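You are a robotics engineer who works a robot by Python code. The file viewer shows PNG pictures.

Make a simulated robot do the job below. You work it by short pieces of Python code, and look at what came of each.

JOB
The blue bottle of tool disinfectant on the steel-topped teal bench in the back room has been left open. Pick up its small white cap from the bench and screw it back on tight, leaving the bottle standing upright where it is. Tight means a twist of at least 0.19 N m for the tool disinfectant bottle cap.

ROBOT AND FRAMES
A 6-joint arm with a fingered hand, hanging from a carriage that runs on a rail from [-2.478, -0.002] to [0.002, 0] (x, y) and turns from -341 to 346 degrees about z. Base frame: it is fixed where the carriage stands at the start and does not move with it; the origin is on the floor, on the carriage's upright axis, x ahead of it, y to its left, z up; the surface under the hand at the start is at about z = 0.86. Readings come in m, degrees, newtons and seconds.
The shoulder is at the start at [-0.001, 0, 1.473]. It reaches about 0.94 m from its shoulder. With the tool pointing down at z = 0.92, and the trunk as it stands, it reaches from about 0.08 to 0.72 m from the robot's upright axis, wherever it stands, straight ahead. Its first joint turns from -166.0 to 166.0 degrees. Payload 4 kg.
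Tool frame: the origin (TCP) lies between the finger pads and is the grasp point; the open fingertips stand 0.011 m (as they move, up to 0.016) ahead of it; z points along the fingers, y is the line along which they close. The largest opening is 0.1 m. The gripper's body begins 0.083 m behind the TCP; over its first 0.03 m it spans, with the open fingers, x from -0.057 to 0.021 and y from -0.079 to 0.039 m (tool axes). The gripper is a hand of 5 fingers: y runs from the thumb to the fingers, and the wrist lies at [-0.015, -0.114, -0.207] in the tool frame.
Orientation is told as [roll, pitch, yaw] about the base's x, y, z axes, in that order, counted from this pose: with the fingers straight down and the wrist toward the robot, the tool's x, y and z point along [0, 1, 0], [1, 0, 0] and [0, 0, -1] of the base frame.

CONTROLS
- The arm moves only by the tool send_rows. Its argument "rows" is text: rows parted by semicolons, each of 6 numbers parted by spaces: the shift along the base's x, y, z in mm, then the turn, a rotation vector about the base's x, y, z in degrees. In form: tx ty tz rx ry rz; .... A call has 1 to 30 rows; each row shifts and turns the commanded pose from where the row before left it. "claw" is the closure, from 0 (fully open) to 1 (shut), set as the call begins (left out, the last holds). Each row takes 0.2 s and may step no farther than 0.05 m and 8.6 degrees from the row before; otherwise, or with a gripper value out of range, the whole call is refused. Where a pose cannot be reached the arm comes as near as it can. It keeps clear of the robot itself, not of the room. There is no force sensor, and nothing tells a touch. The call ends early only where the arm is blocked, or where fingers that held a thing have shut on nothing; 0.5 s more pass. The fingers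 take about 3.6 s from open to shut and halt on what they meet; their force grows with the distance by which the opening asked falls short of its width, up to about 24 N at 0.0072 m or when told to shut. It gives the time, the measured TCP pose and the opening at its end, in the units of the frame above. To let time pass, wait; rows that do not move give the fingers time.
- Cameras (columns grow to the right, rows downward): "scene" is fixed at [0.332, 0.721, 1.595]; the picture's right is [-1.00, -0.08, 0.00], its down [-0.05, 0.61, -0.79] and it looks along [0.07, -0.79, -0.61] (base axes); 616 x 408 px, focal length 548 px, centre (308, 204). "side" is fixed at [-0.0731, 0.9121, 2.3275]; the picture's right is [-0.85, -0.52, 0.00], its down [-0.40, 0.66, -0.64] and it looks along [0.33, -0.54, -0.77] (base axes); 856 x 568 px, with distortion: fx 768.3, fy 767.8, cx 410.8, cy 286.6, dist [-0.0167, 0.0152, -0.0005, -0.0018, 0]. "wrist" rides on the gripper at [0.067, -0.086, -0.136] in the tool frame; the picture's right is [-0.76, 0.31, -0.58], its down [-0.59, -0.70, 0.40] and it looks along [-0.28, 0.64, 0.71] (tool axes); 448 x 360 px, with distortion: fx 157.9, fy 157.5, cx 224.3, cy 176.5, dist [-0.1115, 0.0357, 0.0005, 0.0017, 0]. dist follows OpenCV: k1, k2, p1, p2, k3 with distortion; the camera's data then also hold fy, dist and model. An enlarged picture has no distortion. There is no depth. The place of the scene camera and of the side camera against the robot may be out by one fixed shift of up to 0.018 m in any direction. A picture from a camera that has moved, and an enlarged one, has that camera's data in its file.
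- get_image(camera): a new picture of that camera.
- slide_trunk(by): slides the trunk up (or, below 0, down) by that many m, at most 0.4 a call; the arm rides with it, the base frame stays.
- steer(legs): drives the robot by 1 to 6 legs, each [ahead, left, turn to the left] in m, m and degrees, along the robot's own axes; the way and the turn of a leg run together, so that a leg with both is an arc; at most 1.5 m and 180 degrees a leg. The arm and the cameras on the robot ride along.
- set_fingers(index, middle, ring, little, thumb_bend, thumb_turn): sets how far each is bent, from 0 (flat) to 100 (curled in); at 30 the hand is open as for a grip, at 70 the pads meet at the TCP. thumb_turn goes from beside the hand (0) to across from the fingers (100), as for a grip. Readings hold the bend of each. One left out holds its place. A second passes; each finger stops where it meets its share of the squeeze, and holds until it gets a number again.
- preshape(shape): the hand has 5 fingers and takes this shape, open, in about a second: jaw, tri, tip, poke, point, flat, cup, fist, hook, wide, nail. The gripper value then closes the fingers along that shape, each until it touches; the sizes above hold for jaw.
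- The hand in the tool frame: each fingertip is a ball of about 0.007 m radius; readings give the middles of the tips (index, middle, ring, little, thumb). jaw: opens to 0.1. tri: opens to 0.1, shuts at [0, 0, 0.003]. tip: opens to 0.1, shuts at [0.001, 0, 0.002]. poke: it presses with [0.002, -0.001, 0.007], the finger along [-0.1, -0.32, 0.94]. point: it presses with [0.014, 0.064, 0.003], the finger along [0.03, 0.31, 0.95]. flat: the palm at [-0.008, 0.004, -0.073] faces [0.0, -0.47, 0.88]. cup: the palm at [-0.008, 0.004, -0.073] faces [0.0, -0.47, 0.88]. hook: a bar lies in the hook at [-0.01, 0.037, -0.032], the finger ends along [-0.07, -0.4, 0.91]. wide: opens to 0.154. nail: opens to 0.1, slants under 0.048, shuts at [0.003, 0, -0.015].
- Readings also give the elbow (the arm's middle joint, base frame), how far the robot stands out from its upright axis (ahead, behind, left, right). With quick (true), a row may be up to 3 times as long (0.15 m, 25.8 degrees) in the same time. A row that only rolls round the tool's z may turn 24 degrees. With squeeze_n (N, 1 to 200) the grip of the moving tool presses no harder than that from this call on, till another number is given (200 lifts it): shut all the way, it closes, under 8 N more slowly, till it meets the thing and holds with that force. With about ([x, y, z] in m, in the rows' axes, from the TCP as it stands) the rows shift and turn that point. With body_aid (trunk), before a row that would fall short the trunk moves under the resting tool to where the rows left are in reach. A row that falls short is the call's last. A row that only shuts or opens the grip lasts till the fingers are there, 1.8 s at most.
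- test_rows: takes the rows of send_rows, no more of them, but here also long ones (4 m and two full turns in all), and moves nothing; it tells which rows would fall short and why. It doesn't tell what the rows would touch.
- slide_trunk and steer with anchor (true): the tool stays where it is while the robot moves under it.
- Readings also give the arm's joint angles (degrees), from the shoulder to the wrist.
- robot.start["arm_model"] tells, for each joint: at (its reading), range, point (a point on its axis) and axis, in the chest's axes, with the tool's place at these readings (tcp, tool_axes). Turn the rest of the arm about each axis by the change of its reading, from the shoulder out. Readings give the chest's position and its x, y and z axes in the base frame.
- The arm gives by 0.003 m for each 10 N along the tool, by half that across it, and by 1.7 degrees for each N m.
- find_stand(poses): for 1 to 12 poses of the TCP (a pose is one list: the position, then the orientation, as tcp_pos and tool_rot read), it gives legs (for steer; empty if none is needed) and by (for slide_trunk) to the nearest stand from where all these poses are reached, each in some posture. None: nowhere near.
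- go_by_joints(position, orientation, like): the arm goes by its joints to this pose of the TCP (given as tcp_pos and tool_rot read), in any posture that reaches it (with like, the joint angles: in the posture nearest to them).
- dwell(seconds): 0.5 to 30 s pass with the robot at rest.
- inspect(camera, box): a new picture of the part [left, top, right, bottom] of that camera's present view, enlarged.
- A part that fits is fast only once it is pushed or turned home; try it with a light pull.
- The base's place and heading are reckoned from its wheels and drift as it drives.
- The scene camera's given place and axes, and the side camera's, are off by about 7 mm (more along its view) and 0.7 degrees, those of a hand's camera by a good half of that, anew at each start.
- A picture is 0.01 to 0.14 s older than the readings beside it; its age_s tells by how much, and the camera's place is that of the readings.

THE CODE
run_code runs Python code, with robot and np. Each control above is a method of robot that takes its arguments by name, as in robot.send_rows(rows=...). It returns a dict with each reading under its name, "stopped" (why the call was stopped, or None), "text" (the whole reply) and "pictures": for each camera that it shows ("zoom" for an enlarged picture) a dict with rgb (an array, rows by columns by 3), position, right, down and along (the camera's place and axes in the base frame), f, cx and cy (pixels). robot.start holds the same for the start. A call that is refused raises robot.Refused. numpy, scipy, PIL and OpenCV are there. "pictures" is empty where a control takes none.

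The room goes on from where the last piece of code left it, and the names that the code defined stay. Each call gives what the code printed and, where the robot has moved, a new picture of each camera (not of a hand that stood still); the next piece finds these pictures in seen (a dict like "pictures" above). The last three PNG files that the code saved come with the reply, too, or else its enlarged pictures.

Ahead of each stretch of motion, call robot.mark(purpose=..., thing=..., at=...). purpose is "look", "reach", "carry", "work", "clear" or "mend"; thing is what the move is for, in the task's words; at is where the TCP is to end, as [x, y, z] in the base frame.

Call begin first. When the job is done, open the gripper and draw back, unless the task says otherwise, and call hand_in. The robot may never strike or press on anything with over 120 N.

Request:
begin()

```text
The code runs in /workdir/runs/start0.
t: 0.0
tcp_pos: [0.4297, -0.0763, 1.1794]
tool_rot: [-0.1, 0.0, 0.0]
opening: 0.1
shape: jaw
bend: [30.0, 30.0, 30.0, 30.0, 30.0, 98.0]
fingertips: [[0.0057, 0.0551, 0.0001], [-0.011, 0.0567, 0.0038], [-0.0277, 0.0572, 0.0007], [-0.0428, 0.0525, -0.021], [0.0003, -0.0579, 0.003]]
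joint angles: [11.9, 15.2, 0.0, 134.6, 17.5, -114.4, -25.5]
elbow: [0.1311, -0.0271, 1.1268]
trunk travel left (down, up): [-0.426, 0.174]
robot x, y, heading: [-0.001, 0.0035, 0.1]
stands out: [0.502, 0.094, 0.094, 0.142]
chest position: [-0.0016, -0.0012, 1.4734]
chest axes: [[1.0, 0.0, 0.0], [0.0, 1.0, 0.0], [0.0, 0.0, 1.0]]
at 0 s; pictures: scene, wrist, side
```

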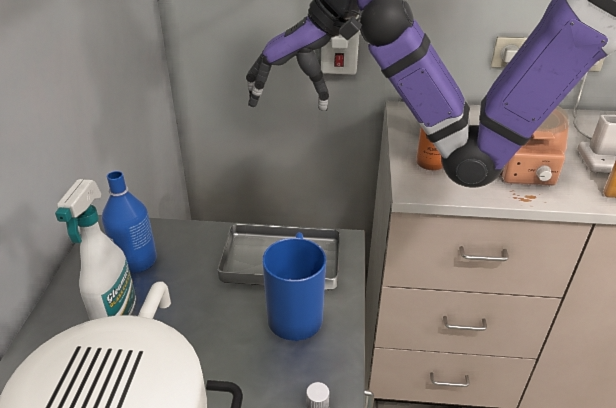

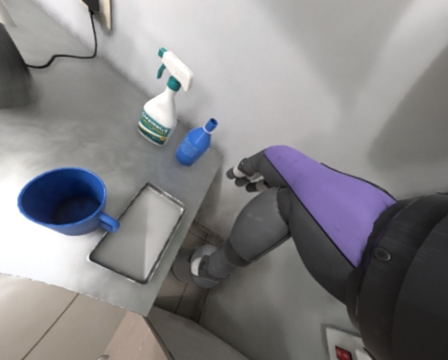

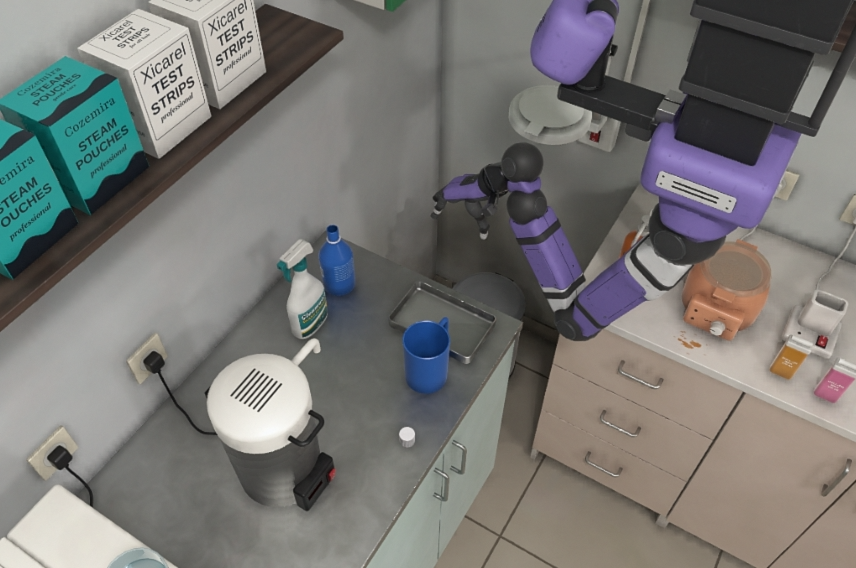

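```python
import json
s=robot.start
print({k:(v if k!='pictures' else None) for k,v in s.items()})
for k,p in s['pictures'].items():
    print(k,{a:b for a,b in p.items() if a!='rgb'})
from PIL import Image
def zoom(cam,box,name=None):
    r=robot.inspect(camera=cam,box=box)
    p=r['pictures']['zoom']
    if name: Image.fromarray(p['rgb']).save(name)
    print(name,p['rgb'].shape,{a:b for a,b in p.items() if a!='rgb'})
    return p
zs_b=zoom('scene',[70,160,190,280],'zs_b.png')
zd_b=zoom('side',[290,210,385,305],'zd_b.png')
zs_c=zoom('scene',[284,350,352,408],'zs_c.png')
```

```text
{'stopped': None, 'text': 't: 0.0\ntcp_pos: [0.4297, -0.0763, 1.1794]\ntool_rot: [-0.1, 0.0, 0.0]\nopening: 0.1\nshape: jaw\nbend: [30.0, 30.0, 30.0, 30.0, 30.0, 98.0]\nfingertips: [[0.0057, 0.0551, 0.0001], [-0.011, 0.0567, 0.0038], [-0.0277, 0.0572, 0.0007], [-0.0428, 0.0525, -0.021], [0.0003, -0.0579, 0.003]]\njoint angles: [11.9, 15.2, 0.0, 134.6, 17.5, -114.4, -25.5]\nelbow: [0.1311, -0.0271, 1.1268]\ntrunk travel left (down, up): [-0.426, 0.174]\nrobot x, y, heading: [-0.001, 0.0035, 0.1]\nstands out: [0.502, 0.094, 0.094, 0.142]\nchest position: [-0.0016, -0.0012, 1.4734]\nchest axes: [[1.0, 0.0, 0.0], [0.0, 1.0, 0.0], [0.0, 0.0, 1.0]]', 't': 0.0, 'tcp_pos': [0.4297, -0.0763, 1.1794], 'tool_rot': [-0.1, 0.0, 0.0], 'opening': 0.1, 'shape': 'jaw', 'bend': [30.0, 30.0, 30.0, 30.0, 30.0, 98.0], 'fingertips': [[0.0057, 0.0551, 0.0001], [-0.011, 0.0567, 0.0038], [-0.0277, 0.0572, 0.0007], [-0.0428, 0.0525, -0.021], [0.0003, -0.0579, 0.003]], 'joint angles': [11.9, 15.2, 0.0, 134.6, 17.5, -114.4, -25.5], 'elbow': [0.1311, -0.0271, 1.1268], 'trunk travel left (down, up)': [-0.426, 0.174], 'robot x, y, heading': [-0.001, 0.0035, 0.1], 'stands out': [0.502, 0.094, 0.094, 0.142], 'chest position':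 [-0.0016, -0.0012, 1.4734], 'chest axes': [[1.0, 0.0, 0.0], [0.0, 1.0, 0.0], [0.0, 0.0, 1.0]], 'pictures': None, 'arm_model': {'at': [11.9, 15.24, 0.0, 134.55, 17.46, -114.38, -25.54], 'range': [[-164.0, 164.0], [-66.0, 124.0], [0.0, 0.0], [2.0, 147.0], [-84.0, 84.0], [-115.0, 115.0], [-172.0, 172.0]], 'point': [[0.0, 0.0, 0.1028], [0.0, 0.0, 0.0], [0.0286, -0.006, -0.1074], [0.1308, -0.0276, -0.3483], [0.2855, -0.0601, -0.1513], [0.3174, -0.0908, -0.0869], [0.3595, -0.0908, -0.1428]], 'axis': [[0.0, 0.0, -1.0], [-0.2061, -0.9785, 0.0], [0.0, 0.0, 0.0], [-0.2061, -0.9785, 0.0], [0.8456, -0.1781, -0.5032], [-0.3444, -0.9023, -0.2593], [0.6018, -0.0002, -0.7987]], 'slides': [False, False, False, False, False, False, False], 'tcp': [0.4316, -0.0759, -0.2939], 'tool_axes': [[0.0, 1.0, -0.0002], [1.0, 0.0, 0.0], [0.0, -0.0002, -1.0]]}}
scene {'position': array([0.332, 0.721, 1.595]), 'right': array([-0.9964, -0.0844,  0.    ]), 'down': array([-0.0514,  0.6065, -0.7934]), 'along': array([ 0.067 , -0.7906, -0.6087]), 'f': 547.6, 'cx': 308.0, 'cy': 204.0, 'age_s': 0.072}
wrist {'position': array([ 0.3437, -0.0091,  1.3135]), 'right': array([ 0.3064, -0.7566,  0.5778]), 'down': array([-0.703 , -0.589 , -0.3985]), 'along': array([ 0.6418, -0.2841, -0.7123]), 'f': 157.9, 'cx': 224.3, 'cy': 176.5, 'fy': 157.5, 'dist': array([-0.1115,  0.0357,  0.0005,  0.0017,  0.    ]), 'model': 'radial', 'age_s': 0.03}
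side {'position': array([-0.0731,  0.9121,  2.3275]), 'right': array([-0.8514, -0.5245,  0.    ]), 'down': array([-0.4046,  0.6568, -0.6364]), 'along': array([ 0.3338, -0.5418, -0.7714]), 'f': 768.3, 'cx': 410.8, 'cy': 286.6, 'fy': 767.8, 'dist': array([-0.0167,  0.0152, -0.0005, -0.0018,  0.    ]), 'model': 'radial', 'age_s': 0.086}
zs_b.png (408, 616, 3) {'position': array([0.332, 0.721, 1.595]), 'right': array([-0.9964, -0.0844,  0.    ]), 'down': array([-0.0514,  0.6065, -0.7934]), 'along': array([ 0.067 , -0.7906, -0.6087]), 'f': 1862.0, 'cx': 913.2, 'cy': 149.6, 'age_s': 0.072}
zd_b.png (569, 856, 3) {'position': array([-0.0731,  0.9121,  2.3275]), 'right': array([-0.8514, -0.5245,  0.    ]), 'down': array([-0.4046,  0.6568, -0.6364]), 'along': array([ 0.3338, -0.5418, -0.7714]), 'f': 4595.1, 'cx': 866.3, 'cy': 458.3, 'age_s': 0.086}
zs_c.png (408, 616, 3) {'position': array([0.332, 0.721, 1.595]), 'right': array([-0.9964, -0.0844,  0.    ]), 'down': array([-0.0514,  0.6065, -0.7934]), 'along': array([ 0.067 , -0.7906, -0.6087]), 'f': 3852.3, 'cx': 237.7, 'cy': -1027.0, 'age_s': 0.072}
at 0 s; pictures: zs_b.png, zd_b.png, zs_c.png
```

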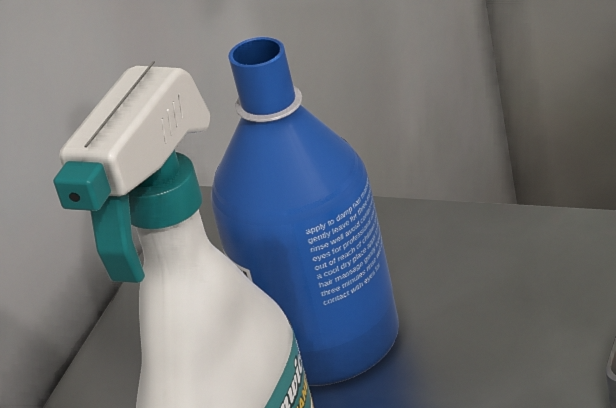

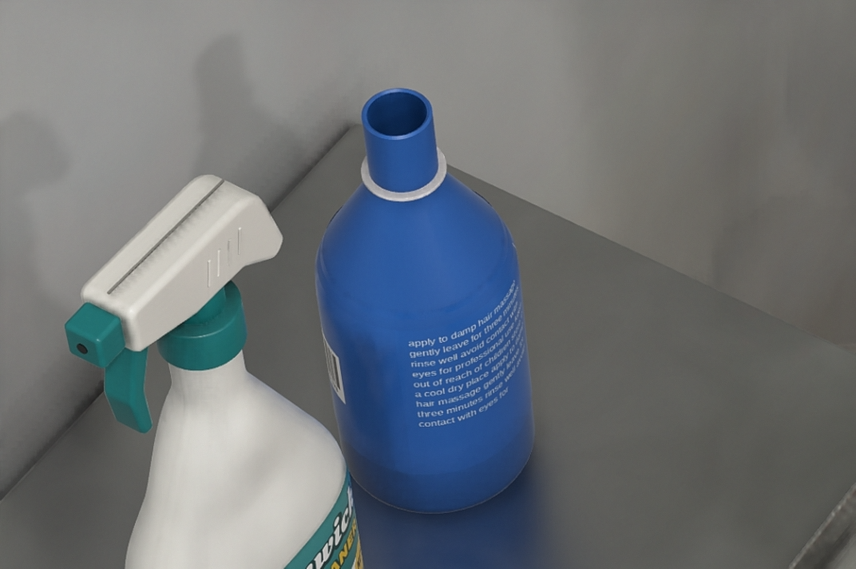

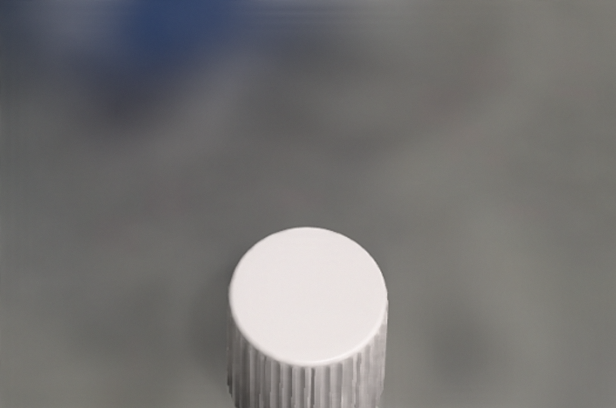

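```python
zd_c=zoom('side',[375,410,440,465],'zd_c.png')
zw_b=zoom('wrist',[160,105,235,175],'zw_b.png')
zs_n=zoom('scene',[85,160,150,215],'zs_n.png')
```

```text
zd_c.png (569, 856, 3) {'position': array([-0.0731,  0.9121,  2.3275]), 'right': array([-0.8514, -0.5245,  0.    ]), 'down': array([-0.4046,  0.6568, -0.6364]), 'along': array([ 0.3338, -0.5418, -0.7714]), 'f': 7910.3, 'cx': 461.2, 'cy': -1272.2, 'age_s': 0.086}
zw_b.png (358, 448, 3) {'position': array([ 0.3437, -0.0091,  1.3135]), 'right': array([ 0.3064, -0.7566,  0.5778]), 'down': array([-0.703 , -0.589 , -0.3985]), 'along': array([ 0.6418, -0.2841, -0.7123]), 'f': 772.4, 'cx': 361.6, 'cy': 365.6, 'age_s': 0.03}
zs_n.png (408, 616, 3) {'position': array([0.332, 0.721, 1.595]), 'right': array([-0.9964, -0.0844,  0.    ]), 'down': array([-0.0514,  0.6065, -0.7934]), 'along': array([ 0.067 , -0.7906, -0.6087]), 'f': 4062.5, 'cx': 1721.2, 'cy': 326.4, 'age_s': 0.072}
at 0 s; pictures: zd_c.png, zw_b.png, zs_n.png
```

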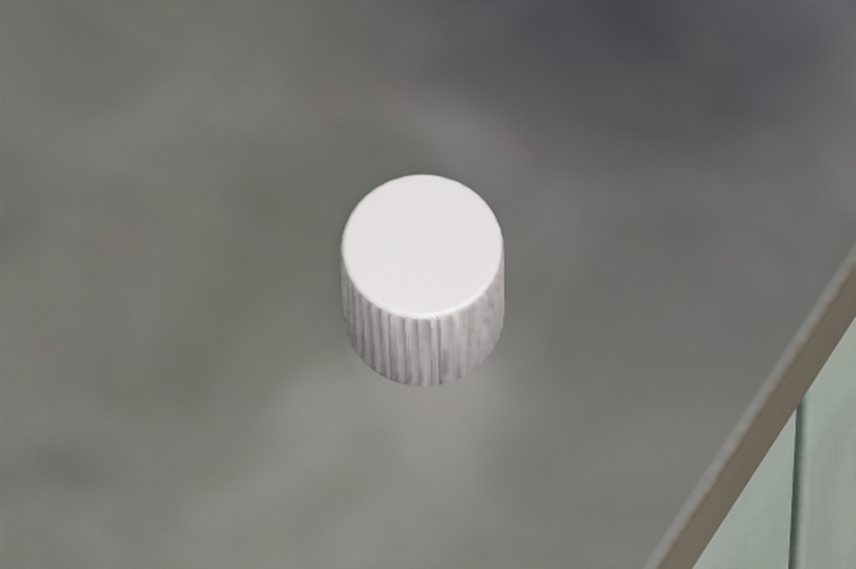

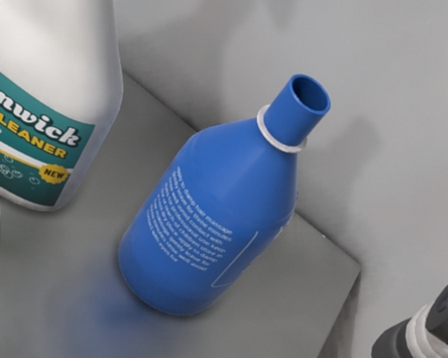

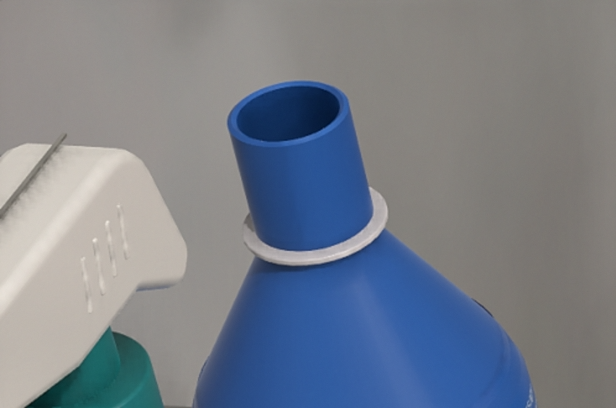

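```python
zs_h=zoom('scene',[230,30,350,120],'zs_h.png')
zd_h=zoom('side',[415,160,535,250],'zd_h.png')
zw_h=zoom('wrist',[160,140,320,300],'zw_h.png')
```

```text
zs_h.png (408, 616, 3) {'position': array([0.332, 0.721, 1.595]), 'right': array([-0.9964, -0.0844,  0.    ]), 'down': array([-0.0514,  0.6065, -0.7934]), 'along': array([ 0.067 , -0.7906, -0.6087]), 'f': 2482.6, 'cx': 389.6, 'cy': 788.8, 'age_s': 0.072}
zd_h.png (569, 856, 3) {'position': array([-0.0731,  0.9121,  2.3275]), 'right': array([-0.8514, -0.5245,  0.    ]), 'down': array([-0.4046,  0.6568, -0.6364]), 'along': array([ 0.3338, -0.5418, -0.7714]), 'f': 4843.5, 'cx': 22.6, 'cy': 799.4, 'age_s': 0.086}
zw_h.png (358, 448, 3) {'position': array([ 0.3437, -0.0091,  1.3135]), 'right': array([ 0.3064, -0.7566,  0.5778]), 'down': array([-0.703 , -0.589 , -0.3985]), 'along': array([ 0.6418, -0.2841, -0.7123]), 'f': 328.2, 'cx': 188.7, 'cy': 79.3, 'age_s': 0.03}
at 0 s; pictures: zs_h.png, zd_h.png, zw_h.png
```

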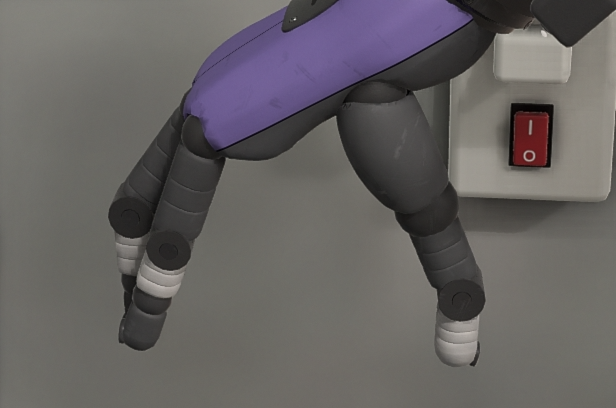

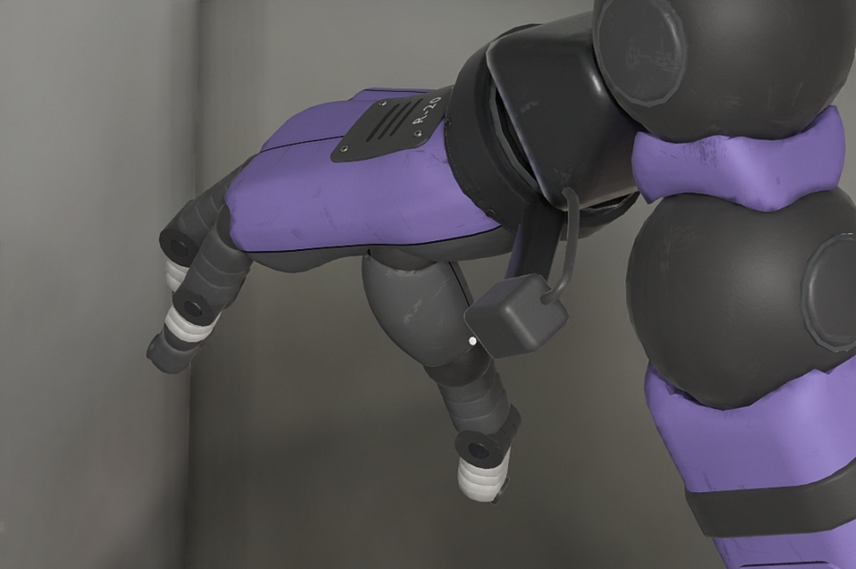

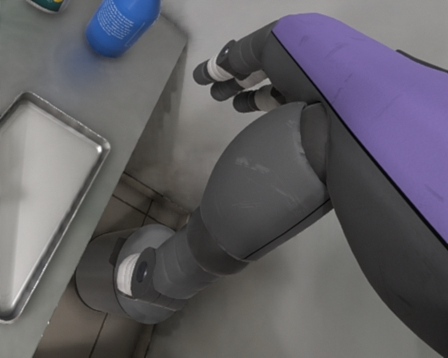

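```python
import cv2
from scipy.spatial.transform import Rotation as Rot
def ray(p,uv):
    u,v=uv
    if 'dist' in p and p.get('dist') is not None:
        K=np.array([[p['f'],0,p['cx']],[0,p['fy'],p['cy']],[0,0,1]])
        x,y=cv2.undistortPointsIter(np.array([[[u,v]]],float),K,np.array(p['dist']),None,None,(3,100,1e-9))[0,0]
    else:
        x=(u-p['cx'])/p['f']; y=(v-p['cy'])/p['f']
    d=x*np.array(p['right'])+y*np.array(p['down'])+np.array(p['along'])
    return np.array(p['position']),d/np.linalg.norm(d)
def proj(p,X):
    X=np.atleast_2d(X)-np.array(p['position'])
    c=np.stack([X@p['right'],X@p['down'],X@p['along']],1)
    if 'dist' in p and p.get('dist') is not None:
        K=np.array([[p['f'],0,p['cx']],[0,p['fy'],p['cy']],[0,0,1]])
        return cv2.projectPoints(c,np.zeros(3),np.zeros(3),K,np.array(p['dist']))[0][:,0]
    return np.stack([p['cx']+p['f']*c[:,0]/c[:,2],p['cy']+p['f']*c[:,1]/c[:,2]],1)
def tri(*obs):
    A=np.zeros((3,3));b=np.zeros(3);rs=[]
    for p,uv in obs:
        o,d=ray(p,uv);M=np.eye(3)-np.outer(d,d);A+=M;b+=M@o;rs.append((o,M))
    X=np.linalg.solve(A,b)
    return X.round(4),[round(float(np.linalg.norm(M@(X-o))),4) for o,M in rs]
def onz(p,uv,z):
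    o,d=ray(p,uv);return (o+d*(z-o[2])/d[2]).round(4)
R0=np.array([[0,1,0],[1,0,0],[0,0,-1]],float).T
def Rtool(rpy): return Rot.from_euler('xyz',rpy,degrees=True).as_matrix()@R0
print('neck',tri((zs_n,(288.5,113.5)),(zd_b,(397.5,114))),tri((zs_n,(288.5,113.5)),(zd_b,(397.5,114)),(zw_b,(310.5,94))))
print('neck s/w',tri((zs_n,(288.5,113.5)),(zw_b,(310.5,94))),tri((zd_b,(397.5,114)),(zw_b,(310.5,94))))
print('ring',tri((zs_n,(316,223)),(zd_b,(404,171)),(zw_b,(282,129))))
print('cap',tri((zs_c,(308,296)),(zd_c,(422.5,246))))
Rt=Rtool(s['tool_rot']);T=np.array(s['tcp_pos'])
tips=np.array(s['fingertips'])@Rt.T+T
print(tips)
for p in (zs_h,zd_h,zw_h): print(proj(p,tips).round(1))
for z in (0.86,0.87,0.88,0.89): print(z,onz(zs_c,(308,296),z),onz(zd_c,(422.5,246),z))
```

```text
neck (array([ 0.7291, -0.037 ,  1.0508]), [0.0058, 0.0058]) (array([ 0.7205, -0.0248,  1.0576]), [0.0086, 0.0062, 0.0084])
neck s/w (array([ 0.7241, -0.0229,  1.0552]), [0.0077, 0.0077]) (array([ 0.7116, -0.0233,  1.0604]), [0.0053, 0.0053])
ring (array([ 0.7202, -0.0247,  1.0265]), [0.0089, 0.006, 0.0083])
cap (array([0.3579, 0.2281, 0.8499]), [0.0008, 0.0008])
[[ 0.4848     -0.07060018  1.17929005]
 [ 0.4864     -0.08730662  1.1756192 ]
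 [ 0.4869     -0.10400118  1.17874835]
 [ 0.4822     -0.11906328  1.20047467]
 [ 0.3718     -0.07600524  1.17639948]]
[[151.  347.3]
 [154.6 334.8]
 [160.  306.2]
 [175.8 234.4]
 [466.8 360. ]]
[[144.7 375.4]
 [165.9 350.9]
 [190.1 313.5]
 [226.9 244.9]
 [452.4 502.2]]
[[208.4  64. ]
 [224.7  80.4]
 [246.5  92.9]
 [287.4  99.7]
 [140.  260.3]]
0.86 [0.358 0.234 0.86 ] [0.3544 0.2335 0.86  ]
0.87 [0.3576 0.2406 0.87  ] [0.3515 0.2381 0.87  ]
0.88 [0.3573 0.2473 0.88  ] [0.3486 0.2428 0.88  ]
0.89 [0.3569 0.2539 0.89  ] [0.3457 0.2474 0.89  ]
at 0 s; pictures: none, as the robot has not moved
```

```python
def zoom(cam,box,name=None,up=1):
    r=robot.inspect(camera=cam,box=box)
    p=r['pictures']['zoom']
    if up!=1:
        p=dict(p);p['rgb']=cv2.resize(p['rgb'],None,fx=up,fy=up,interpolation=cv2.INTER_CUBIC)
        p['f']*=up;p['cx']*=up;p['cy']*=up
    p['cam']=cam
    if name: Image.fromarray(p['rgb']).save(name)
    return p
zs_m=zoom('scene',[205,210,385,345],'zs_m.png',2)
zd_m=zoom('side',[375,270,535,400],'zd_m.png',1.5)
zw_m=zoom('wrist',[10,150,200,325],'zw_m.png',2.5)
```

```text
at 0 s; pictures: zs_m.png, zd_m.png, zw_m.png
```

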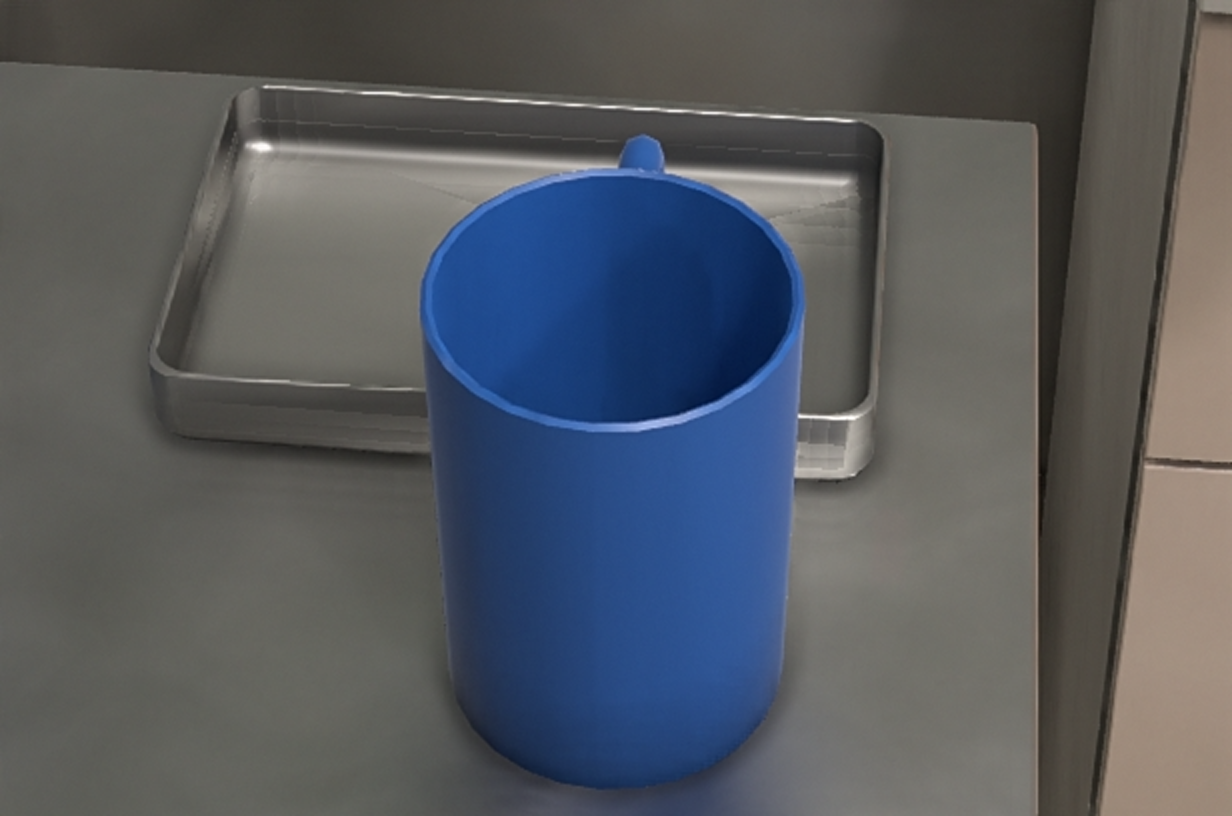

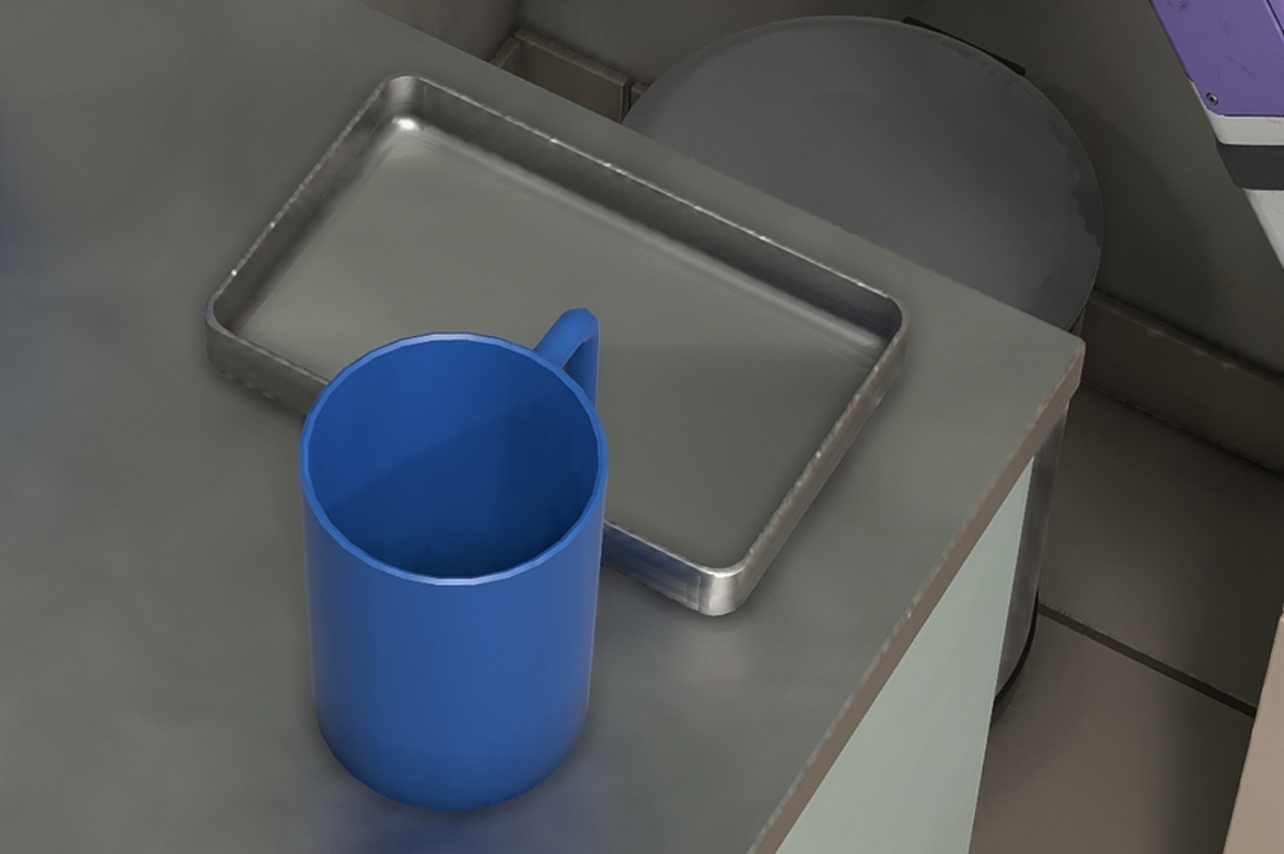

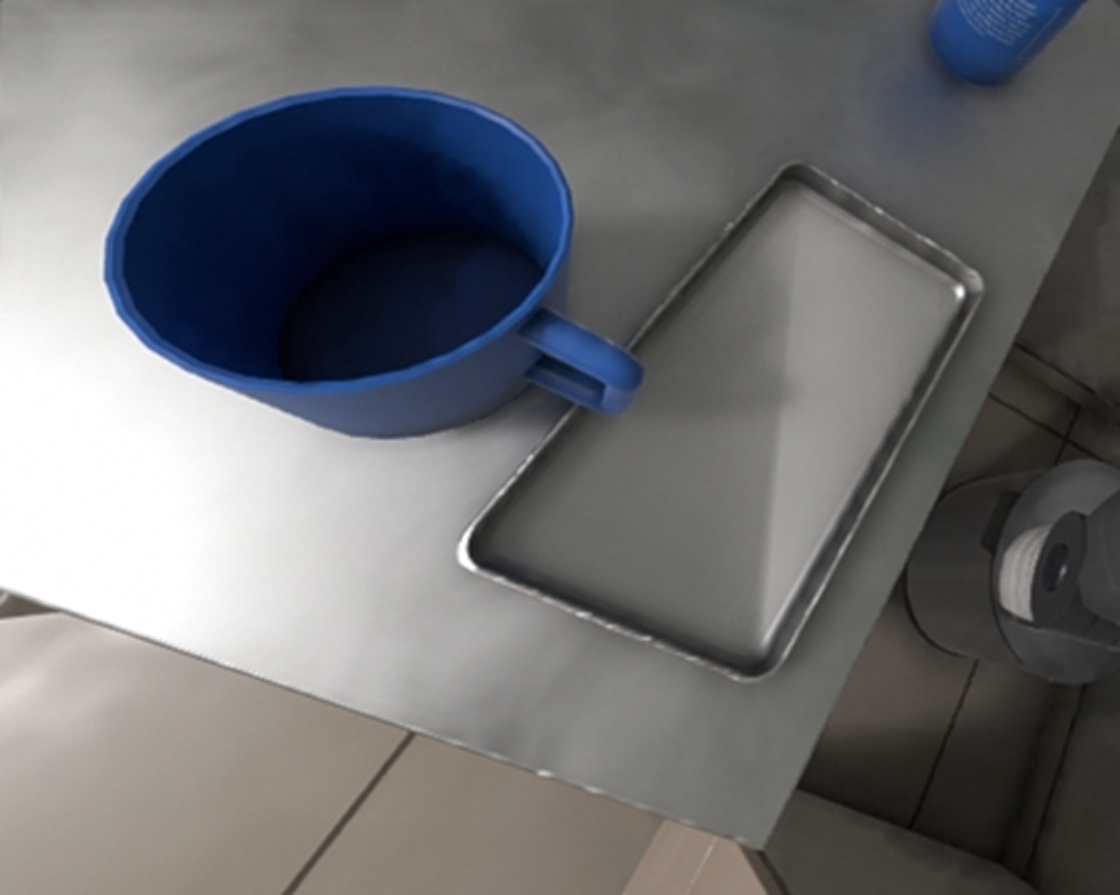

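```python
from scipy.optimize import least_squares
from scipy.ndimage import map_coordinates, gaussian_filter
for p in (zs_b,zs_c,zs_n,zs_h): p['cam']='scene'
for p in (zd_b,zd_c,zd_h): p['cam']='side'
for p in (zw_b,zw_h): p['cam']='wrist'
CORR={'scene':np.zeros(6),'side':np.zeros(6),'wrist':np.zeros(6),'shift':np.zeros(3)}
def fix(p,C=None,cam=None):
    C=C or CORR; cam=cam or p['cam']; c=C[cam]
    R=np.stack([p['right'],p['down'],p['along']],1)
    U,_,Vt=np.linalg.svd(R);R=U@Vt
    q=dict(p);q['position']=np.array(p['position'])+R@c[:3]+(0 if cam=='wrist' else C['shift'])
    R2=R@Rot.from_rotvec(c[3:]).as_matrix()
    q['right'],q['down'],q['along']=R2.T
    return q
def angres(q,X,uv):
    # residual in base-picture pixels
    f0={'scene':547.6,'side':768.3,'wrist':157.9}[q['cam']]
    return (proj(q,X)[0]-np.array(uv))*f0/q['f']
PTS={'bf':[(zs_m,(1036,124)),(zd_m,(1082,340)),(zw_m,(763,849))],
 'bb':[(zd_b,(350,124)),(zw_b,(360,264))],
 'tA':[(zs_m,(243,91)),(zd_m,(402,75)),(zw_m,(981,281))],
 'tB':[(zs_m,(155,365)),(zd_m,(209,313)),(zw_m,(795,162))],
 'tC':[(zs_m,(866,411)),(zd_m,(725,572)),(zw_m,(462,556))],
 'tD':[(zs_m,(878,127)),(zd_m,(903,308)),(zw_m,(755,679))],
 'thj':[(zs_h,(461,300)),(zd_h,(479,451)),(zw_m,(1058,563))],
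 'inj':[(zs_h,(168,251)),(zd_h,(192,307)),(zw_h,(226,51))],
 'neck':[(zs_n,(288.5,113.5)),(zd_b,(397.5,114)),(zw_b,(310.5,94))],
 'cap':[(zs_c,(308,296)),(zd_c,(422.5,246))]}
KNOWN=[(zs_h,(456,346),tips[4],0.8),(zd_h,(481,480),tips[4],0.8),(zs_h,(140,333),tips[0],0.8),(zd_h,(170,355),tips[0],0.8),(zw_h,(204,73),tips[0],1.2)]
# circle edge points: name -> list of (pic, uv array)
CIRC={'mug':[(zs_m,[(421,300),(804,297),(612,168),(615,433)]),(zd_m,[(301,457),(607,457),(450,332),(455,586)]),(zw_m,[(104,262),(574,212),(375,86),(305,394)])],
 'mugb':[(zs_m,[(615,789),(500,752),(735,752)]),(zd_m,[(455,810),(345,765),(555,768)]),(zw_m,[(385,438),(470,420)])],
 'botb':[(zd_b,[(440,513),(375,495),(505,490)]),(zs_b,[(320,385),(370,369)]),(zw_b,[(180,316),(135,294),(119,262)])],
 'capt':[(zs_c,[(229,296),(387,296),(308,227),(308,366)]),(zd_c,[(342,246),(503,246),(423,174),(423,319)])],
 'capb':[(zd_c,[(424,386),(370,368),(480,366)])]}
def circres(q,c,r,uvs):
    f0={'scene':547.6,'side':768.3,'wrist':157.9}[q['cam']]
    out=[]
    for uv in uvs:
        o,d=ray(q,uv);P=o+d*(c[2]-o[2])/d[2]
        a=np.arctan2(P[1]-c[1],P[0]-c[0])
        pp=proj(q,np.array([c+r*np.array([np.cos(t),np.sin(t),0]) for t in (a,a+0.01)]))
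        t=pp[1]-pp[0];n=np.array([t[1],-t[0]])/np.linalg.norm(t)
        out.append(n@(pp[0]-np.array(uv))*f0/q['f'])
    return np.array(out)
def BA(verbose=True):
    names=list(PTS)
    x0=np.concatenate([np.zeros(21)]+[tri(*PTS[n])[0] for n in names]+[[0.86,0.39,0.11,0.98,0.045,0.043,0.037,0.017]])
    def unpack(x):
        C={'scene':x[:6],'side':x[6:12],'wrist':x[12:18],'shift':x[18:21]}
        P={n:x[21+3*i:24+3*i] for i,n in enumerate(names)}
        return C,P,x[21+3*len(names):]
    def res(x,rep=False):
        C,P,e=unpack(x);zb,mx,my,mz,mr,mbr,br,cr=e
        r=[C['scene'][:3]/[.005,.005,.008],C['side'][:3]/[.005,.005,.008],C['wrist'][:3]/[.003,.003,.004],C['scene'][3:]/.009,C['side'][3:]/.009,C['wrist'][3:]/.005,C['shift']/.008]
        cache={}
        def F(p):
            if id(p) not in cache: cache[id(p)]=fix(p,C)
            return cache[id(p)]
        for n in names:
            for p,uv in PTS[n]:
                a=angres(F(p),P[n],uv); r.append(a/(0.6 if n[0]=='t' and n!='thj' else 0.3))
                if rep: print(n,p['cam'],a.round(2))
        for p,uv,X,sg in KNOWN:
            a=angres(F(p),X,uv);r.append(a/sg)
            if rep: print('known',p['cam'],a.round(2))
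        cs={'mug':([mx,my,mz],mr),'mugb':([mx,my,zb],mbr),'botb':([*P['neck'][:2],zb+0.002],br),'capt':(P['cap'],cr),'capb':([*P['cap'][:2],zb],cr)}
        for n,l in CIRC.items():
            for p,uvs in l:
                a=circres(F(p),np.array(cs[n][0]),cs[n][1],uvs);r.append(a/0.4)
                if rep: print(n,p['cam'],a.round(2))
        r.append(np.array([(P['bf'][2]-zb)/.001,(P['bb'][2]-zb)/.001,(zb-.86)/.01]))
        return np.concatenate(r)
    sol=least_squares(res,x0,x_scale=0.01,loss='soft_l1',f_scale=2)
    if verbose: res(sol.x,True)
    sd=np.sqrt(np.diag(np.linalg.inv(sol.jac.T@sol.jac)))
    C,P,e=unpack(sol.x);_,Ps,es=unpack(sd)
    for k in C: print(k,C[k].round(4))
    for n in P: print(n,P[n].round(4),Ps[n].round(4))
    print('zb,mx,my,mz,mr,mbr,br,cr',e.round(4),es.round(4),'cost',sol.cost)
    return C,P,e
CORR,P,E=BA()
```

```text
bf scene [-0.15 -0.13]
bf side [0.14 0.1 ]
bf wrist [-0.07 -0.02]
bb side [-0.01 -0.06]
bb wrist [-0.1   0.04]
tA scene [ 0.16 -0.11]
tA side [-0.32  0.2 ]
tA wrist [0.18 0.11]
tB scene [ 0.28 -0.02]
tB side [-0.14  0.21]
tB wrist [ 0.32 -0.24]
tC scene [-0.34  0.04]
tC side [ 0.71 -0.  ]
tC wrist [-0.12 -0.2 ]
tD scene [ 0.53 -0.35]
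tD side [-0.26  0.65]
tD wrist [ 0.33 -0.25]
thj scene [0.1  0.06]
thj side [-0.17 -0.09]
thj wrist [0.01 0.02]
inj scene [-0.11 -0.05]
inj side [0.13 0.16]
inj wrist [ 0.03 -0.01]
neck scene [ 0.11 -0.04]
neck side [ 0.03 -0.08]
neck wrist [0.02 0.13]
cap scene [0.   0.02]
cap side [ 0.04 -0.12]
known scene [0.04 0.02]
known side [-0.26  0.02]
known scene [-0.13 -0.32]
known side [-0.03 -0.13]
known wrist [-0.18 -0.09]
mug scene [-0.05 -0.12  0.3   0.08]
mug side [-0.16 -0.21  0.07  0.25]
mug wrist [-0.07  0.06  0.    0.07]
mugb scene [ 0.01 -0.08  0.36]
mugb side [ 0.09 -0.12 -0.1 ]
mugb wrist [-0.06 -0.11]
botb side [-0.04 -0.21  0.29]
botb scene [-0.26 -0.01]
botb wrist [0.25 0.04 0.06]
capt scene [-0.01 -0.01  0.13 -0.1 ]
capt side [ 0.05 -0.02 -0.07  0.18]
capb side [-0.12  0.   -0.03]
scene [ 0.0004  0.0047  0.0001  0.0062  0.0042 -0.0051]
side [ 0.0009 -0.0024  0.0015 -0.0025 -0.0062  0.0037]
wrist [ 0.0028 -0.0045 -0.0009  0.0049  0.0006  0.0051]
shift [-0.0007  0.0005 -0.0064]
bf [ 0.2832 -0.1509  0.8599] [0.0014 0.0023 0.003 ]
bb [ 0.8589 -0.1491  0.8601] [0.0035 0.0028 0.003 ]
tA [ 0.5457 -0.1068  0.8905] [0.0019 0.0028 0.0038]
tB [0.547  0.0224 0.8896] [0.0018 0.0022 0.0033]
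tC [0.3352 0.0216 0.8887] [0.0014 0.002  0.003 ]
tD [ 0.3353 -0.1034  0.8947] [0.0013 0.0025 0.0035]
thj [ 0.37   -0.0687  1.1979] [0.0009 0.0016 0.0014]
inj [ 0.4716 -0.0617  1.2151] [0.001  0.0015 0.0013]
neck [ 0.7202 -0.0193  1.0581] [0.0022 0.0019 0.0019]
cap [0.3511 0.2571 0.8899] [0.0017 0.0023 0.003 ]
zb,mx,my,mz,mr,mbr,br,cr [0.86   0.401  0.0972 0.9995 0.0496 0.0467 0.0374 0.0163] [0.0029 0.0012 0.0017 0.0021 0.0004 0.0006 0.0012 0.0003] cost 11.152022491114316
at 0 s; pictures: none, as the robot has not moved
```

```python
a=zoom('side',[400,0,856,300],'a.png',1.3)
b=zoom('side',[180,220,460,520],'b.png',1.5)
c=zoom('scene',[0,150,380,408],'c.png',2)
```

```text
at 0 s; pictures: a.png, b.png, c.png
```

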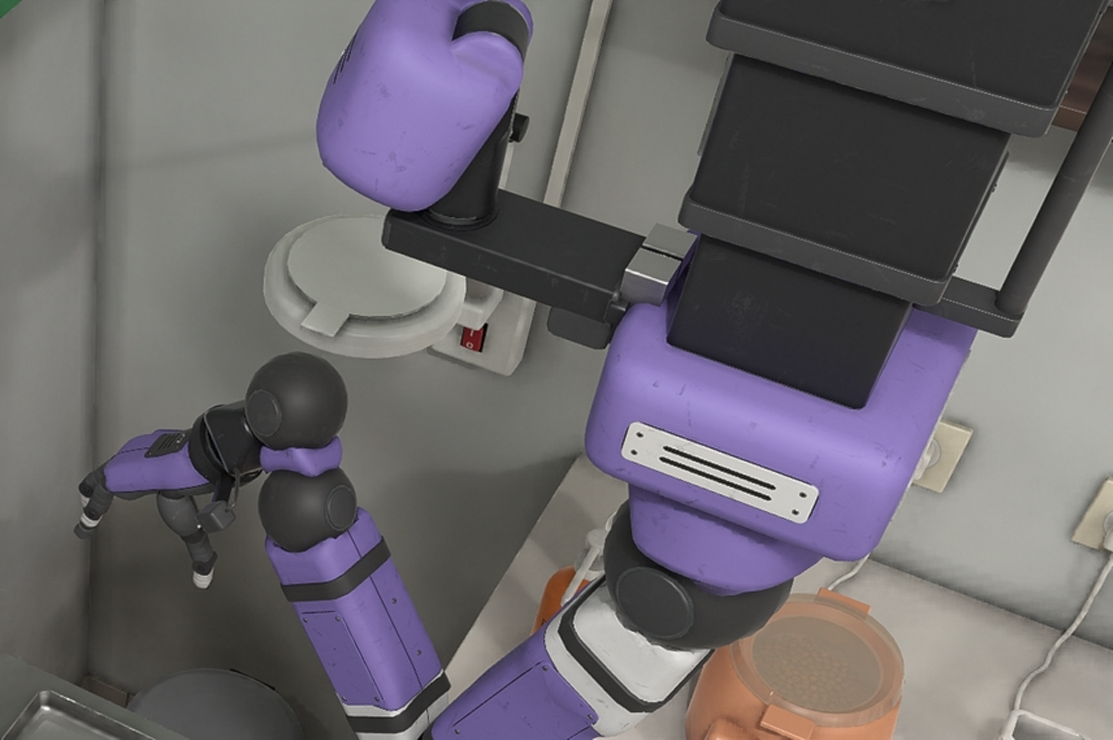

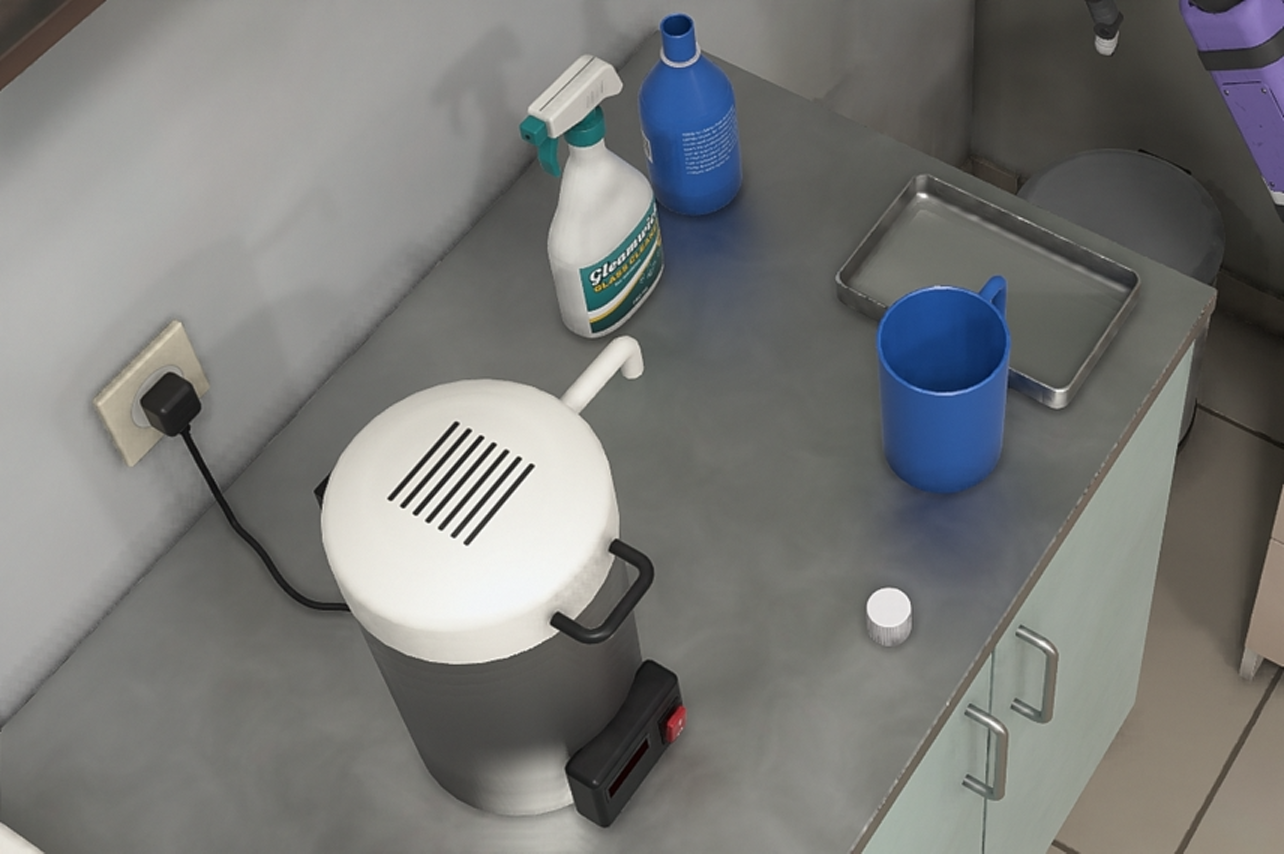

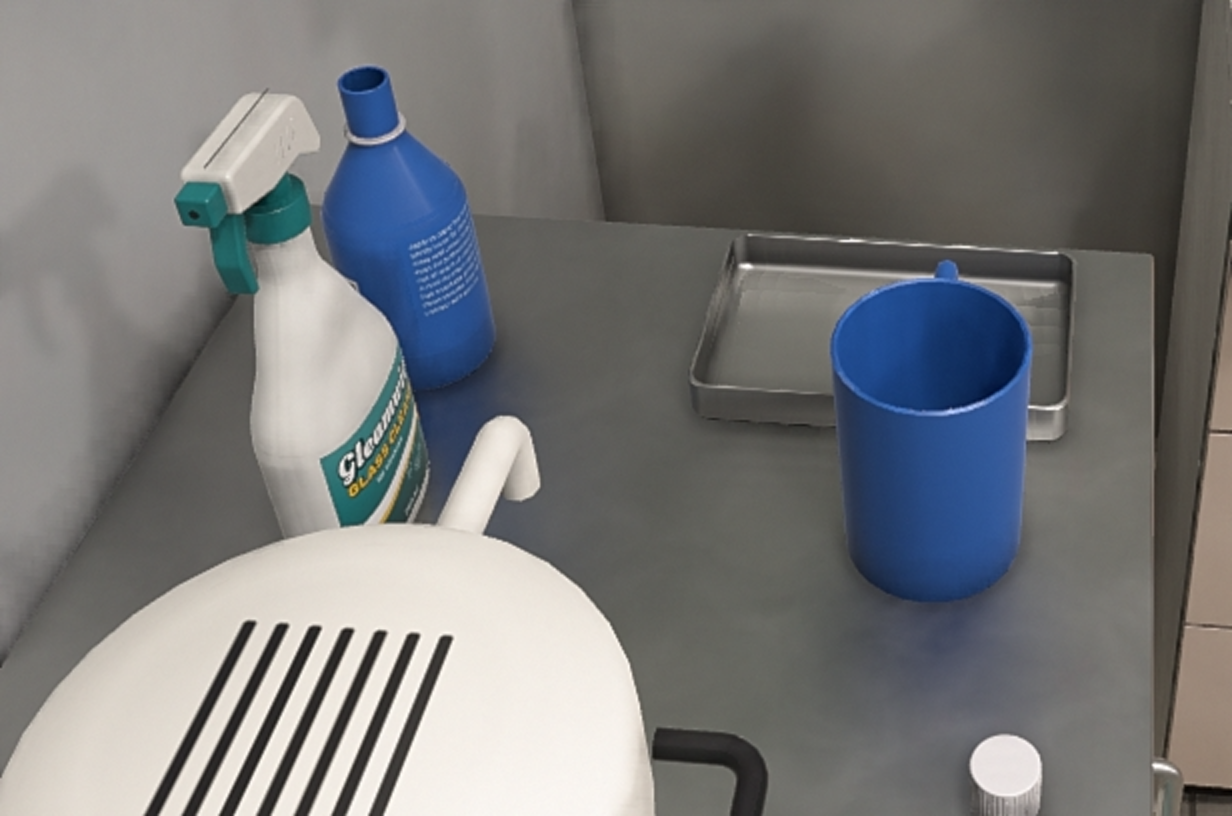

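```python
fb,fc,fa=fix(b),fix(c),fix(a)
S0={k:dict(v,cam=k) for k,v in s['pictures'].items()}
print('spout',tri((fb,(627,342)),(fc,(506,425))))
print('slot',tri((fb,(494,444)),(fc,(347,631))))
print('handle',tri((fb,(645,566)),(fc,(745,755))))
print('nozzle',tri((fix(zd_b),(81,348)),(fix(zs_b),(74,197))))
print('spray top back',tri((fix(zd_b),(222,181)),(fix(zs_b),(154,63))))
print('spray tail',tri((fix(zd_b),(281,245)),(fix(zs_b),(209,125)),(fix(S0['wrist']),(186,91))))
print('panel',onz(fb,(605,826),0.88),onz(fb,(685,735),0.88))
# shelf: corner on wall
o,d=ray(fix(S0['side']),(266,5)); X=o+d*(0.865-o[0])/d[0]; print('shelf wall corner',X, onz(fix(S0['side']),(343,32),X[2]))
AM=s['arm_model']
at=np.array(AM['at']);rng=np.array(AM['range']);pt=np.array(AM['point']);ax=np.array(AM['axis'])
tcp0=np.array(AM['tcp']);TA=np.array(AM['tool_axes']).T
def fk(q):
    R=np.eye(3);t=np.zeros(3);ps=[]
    for i in range(7):
        ps.append(R@pt[i]+t)
        if i==2: continue
        Ri=Rot.from_rotvec(ax[i]/np.linalg.norm(ax[i])*np.radians(q[i]-at[i])).as_matrix()
        t=t+R@(pt[i]-Ri@pt[i]);R=R@Ri
    return R@tcp0+t,R@TA,np.array(ps)
idx=[0,1,3,4,5,6]
def ik(pos,Rt,chest,q0):
    def f(x):
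        q=np.zeros(7);q[idx]=x;p,R,_=fk(q)
        return np.concatenate([(p+chest-pos)*1000,Rot.from_matrix(R@Rt.T).as_rotvec()*200])
    x0=np.clip(np.array(q0)[idx],rng[idx,0]+.01,rng[idx,1]-.01)
    sol=least_squares(f,x0,bounds=(rng[idx,0],rng[idx,1]))
    q=np.zeros(7);q[idx]=sol.x
    return q,np.linalg.norm(sol.fun),fk(q)[2]+chest
ch=np.array(s['chest position'])
for dz in (0,-0.1,-0.15,-0.2):
    print('dz',dz)
    for yaw in (-90,-75,-60,-30,0,30,60,75,90):
        q,e,ps=ik(np.array([0.720,-0.019,1.045]),Rtool([0,0,yaw]),ch+[0,0,dz],[0,50,0,50,0,-60,0])
        print('  ',yaw,q.round(0),round(e,1),'elbow',ps[3].round(2))
```

```text
spout (array([0.539 , 0.2848, 1.1203]), [0.0001, 0.0001])
slot (array([0.5391, 0.4165, 1.1684]), [0.0001, 0.0001])
handle (array([0.4223, 0.4228, 1.1322]), [0.0005, 0.0005])
nozzle (array([0.7099, 0.1743, 1.1198]), [0.0003, 0.0003])
spray top back (array([0.7102, 0.0911, 1.1276]), [0.0004, 0.0004])
spray tail (array([0.699 , 0.0797, 1.0883]), [0.0011, 0.0013, 0.0006])
panel [0.4317 0.4989 0.88  ] [0.4236 0.4148 0.88  ]
shelf wall corner [ 0.865      -0.07806156  1.53934079] [ 0.6879 -0.0784  1.5393]
dz 0
   -90 [-12.  71.   0.   2.  58. -50.  47.] 55.1 elbow [0.35 0.07 1.38]
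   -75 [-12.  70.   0.   3.  55. -46.  36.] 33.7 elbow [0.35 0.07 1.38]
   -60 [-11.  69.   0.   4.  51. -44.  25.] 11.9 elbow [0.35 0.07 1.37]
   -30 [ -7.  49.   0.  47.  43. -58.  -7.] 0.0 elbow [0.3  0.04 1.26]
   0 [  4.  43.   0.  58.  -5. -64.   2.] 0.0 elbow [ 0.28 -0.02  1.23]
   30 [ 13.  55.   0.  34. -42. -52.  -1.] 0.0 elbow [ 0.32 -0.07  1.29]
   60 [ 14.  69.   0.   5. -48. -44. -30.] 31.3 elbow [ 0.35 -0.09  1.38]
   75 [ 14.  70.   0.   4. -52. -46. -40.] 53.1 elbow [ 0.35 -0.09  1.38]
   90 [ 14.  71.   0.   2. -54. -50. -52.] 73.7 elbow [ 0.35 -0.09  1.39]
dz -0.1
   -90 [-13.  79.   0.   2.  70. -53.  33.] 48.1 elbow [0.36 0.08 1.34]
   -75 [-13.  78.   0.   2.  66. -50.  24.] 25.1 elbow [0.36 0.08 1.34]
   -60 [-12.  79.   0.   2.  61. -49.  15.] 2.1 elbow [0.36 0.08 1.34]
   -30 [ -9.  56.   0.  52.  63. -65. -28.] 0.0 elbow [0.32 0.05 1.2 ]
   0 [  5.  47.   0.  68. -14. -78.  10.] 0.0 elbow [ 0.29 -0.03  1.15]
   30 [ 14.  61.   0.  42. -60. -61.  18.] 0.0 elbow [ 0.33 -0.08  1.22]
   60 [ 15.  79.   0.   2. -57. -48. -20.] 21.4 elbow [ 0.36 -0.1   1.34]
   75 [ 16.  79.   0.   2. -62. -50. -29.] 44.5 elbow [ 0.36 -0.1   1.34]
   90 [ 15.  79.   0.   2. -65. -53. -39.] 66.7 elbow [ 0.36 -0.1   1.34]
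dz -0.15
   -90 [-14.  83.   0.   2.  76. -54.  26.] 48.1 elbow [0.36 0.09 1.31]
   -75 [-13.  83.   0.   2.  72. -52.  17.] 24.5 elbow [0.36 0.08 1.31]
   -60 [-13.  83.   0.   2.  66. -51.   8.] 1.2 elbow [0.36 0.08 1.31]
   -30 [ -9.  62.   0.  51.  73. -66. -38.] 0.0 elbow [0.34 0.06 1.18]
   0 [  7.  52.   0.  68. -34. -82.  28.] 0.0 elbow [ 0.31 -0.04  1.13]
   30 [ 14.  66.   0.  41. -68. -63.  27.] 0.0 elbow [ 0.34 -0.09  1.21]
   60 [ 16.  83.   0.   2. -62. -50. -14.] 20.2 elbow [ 0.36 -0.1   1.31]
   75 [ 16.  83.   0.   2. -67. -51. -23.] 43.8 elbow [ 0.36 -0.1   1.32]
   90 [ 16.  83.   0.   2. -71. -54. -32.] 66.7 elbow [ 0.36 -0.1   1.32]
dz -0.2
   -90 [   3.   77.    0.   30.  -74. -115.  156.] 60.1 elbow [ 0.37 -0.02  1.23]
   -75 [   3.   74.    0.   38.  -81. -115.  147.] 48.3 elbow [ 0.36 -0.02  1.21]
   -60 [   3.   70.    0.   46.  -84. -115.  135.] 36.5 elbow [ 0.36 -0.02  1.18]
   -30 [   6.   63.    0.   62.  -76. -101.   96.] 29.9 elbow [ 0.34 -0.04  1.14]
   0 [ -1.  56.   0.  70.  33. -89. -33.] 0.5 elbow [0.33 0.   1.1 ]
   30 [ 15.  72.   0.  39. -74. -64.  34.] 0.0 elbow [ 0.35 -0.09  1.19]
   60 [ 16.  87.   0.   2. -67. -52.  -9.] 21.4 elbow [ 0.36 -0.1   1.29]
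   75 [ 16.  87.   0.   2. -72. -52. -17.] 45.3 elbow [ 0.36 -0.11  1.29]
   90 [ 16.  87.   0.   2. -76. -54. -26.] 68.7 elbow [ 0.36 -0.1   1.29]
at 0 s; pictures: none, as the robot has not moved
```

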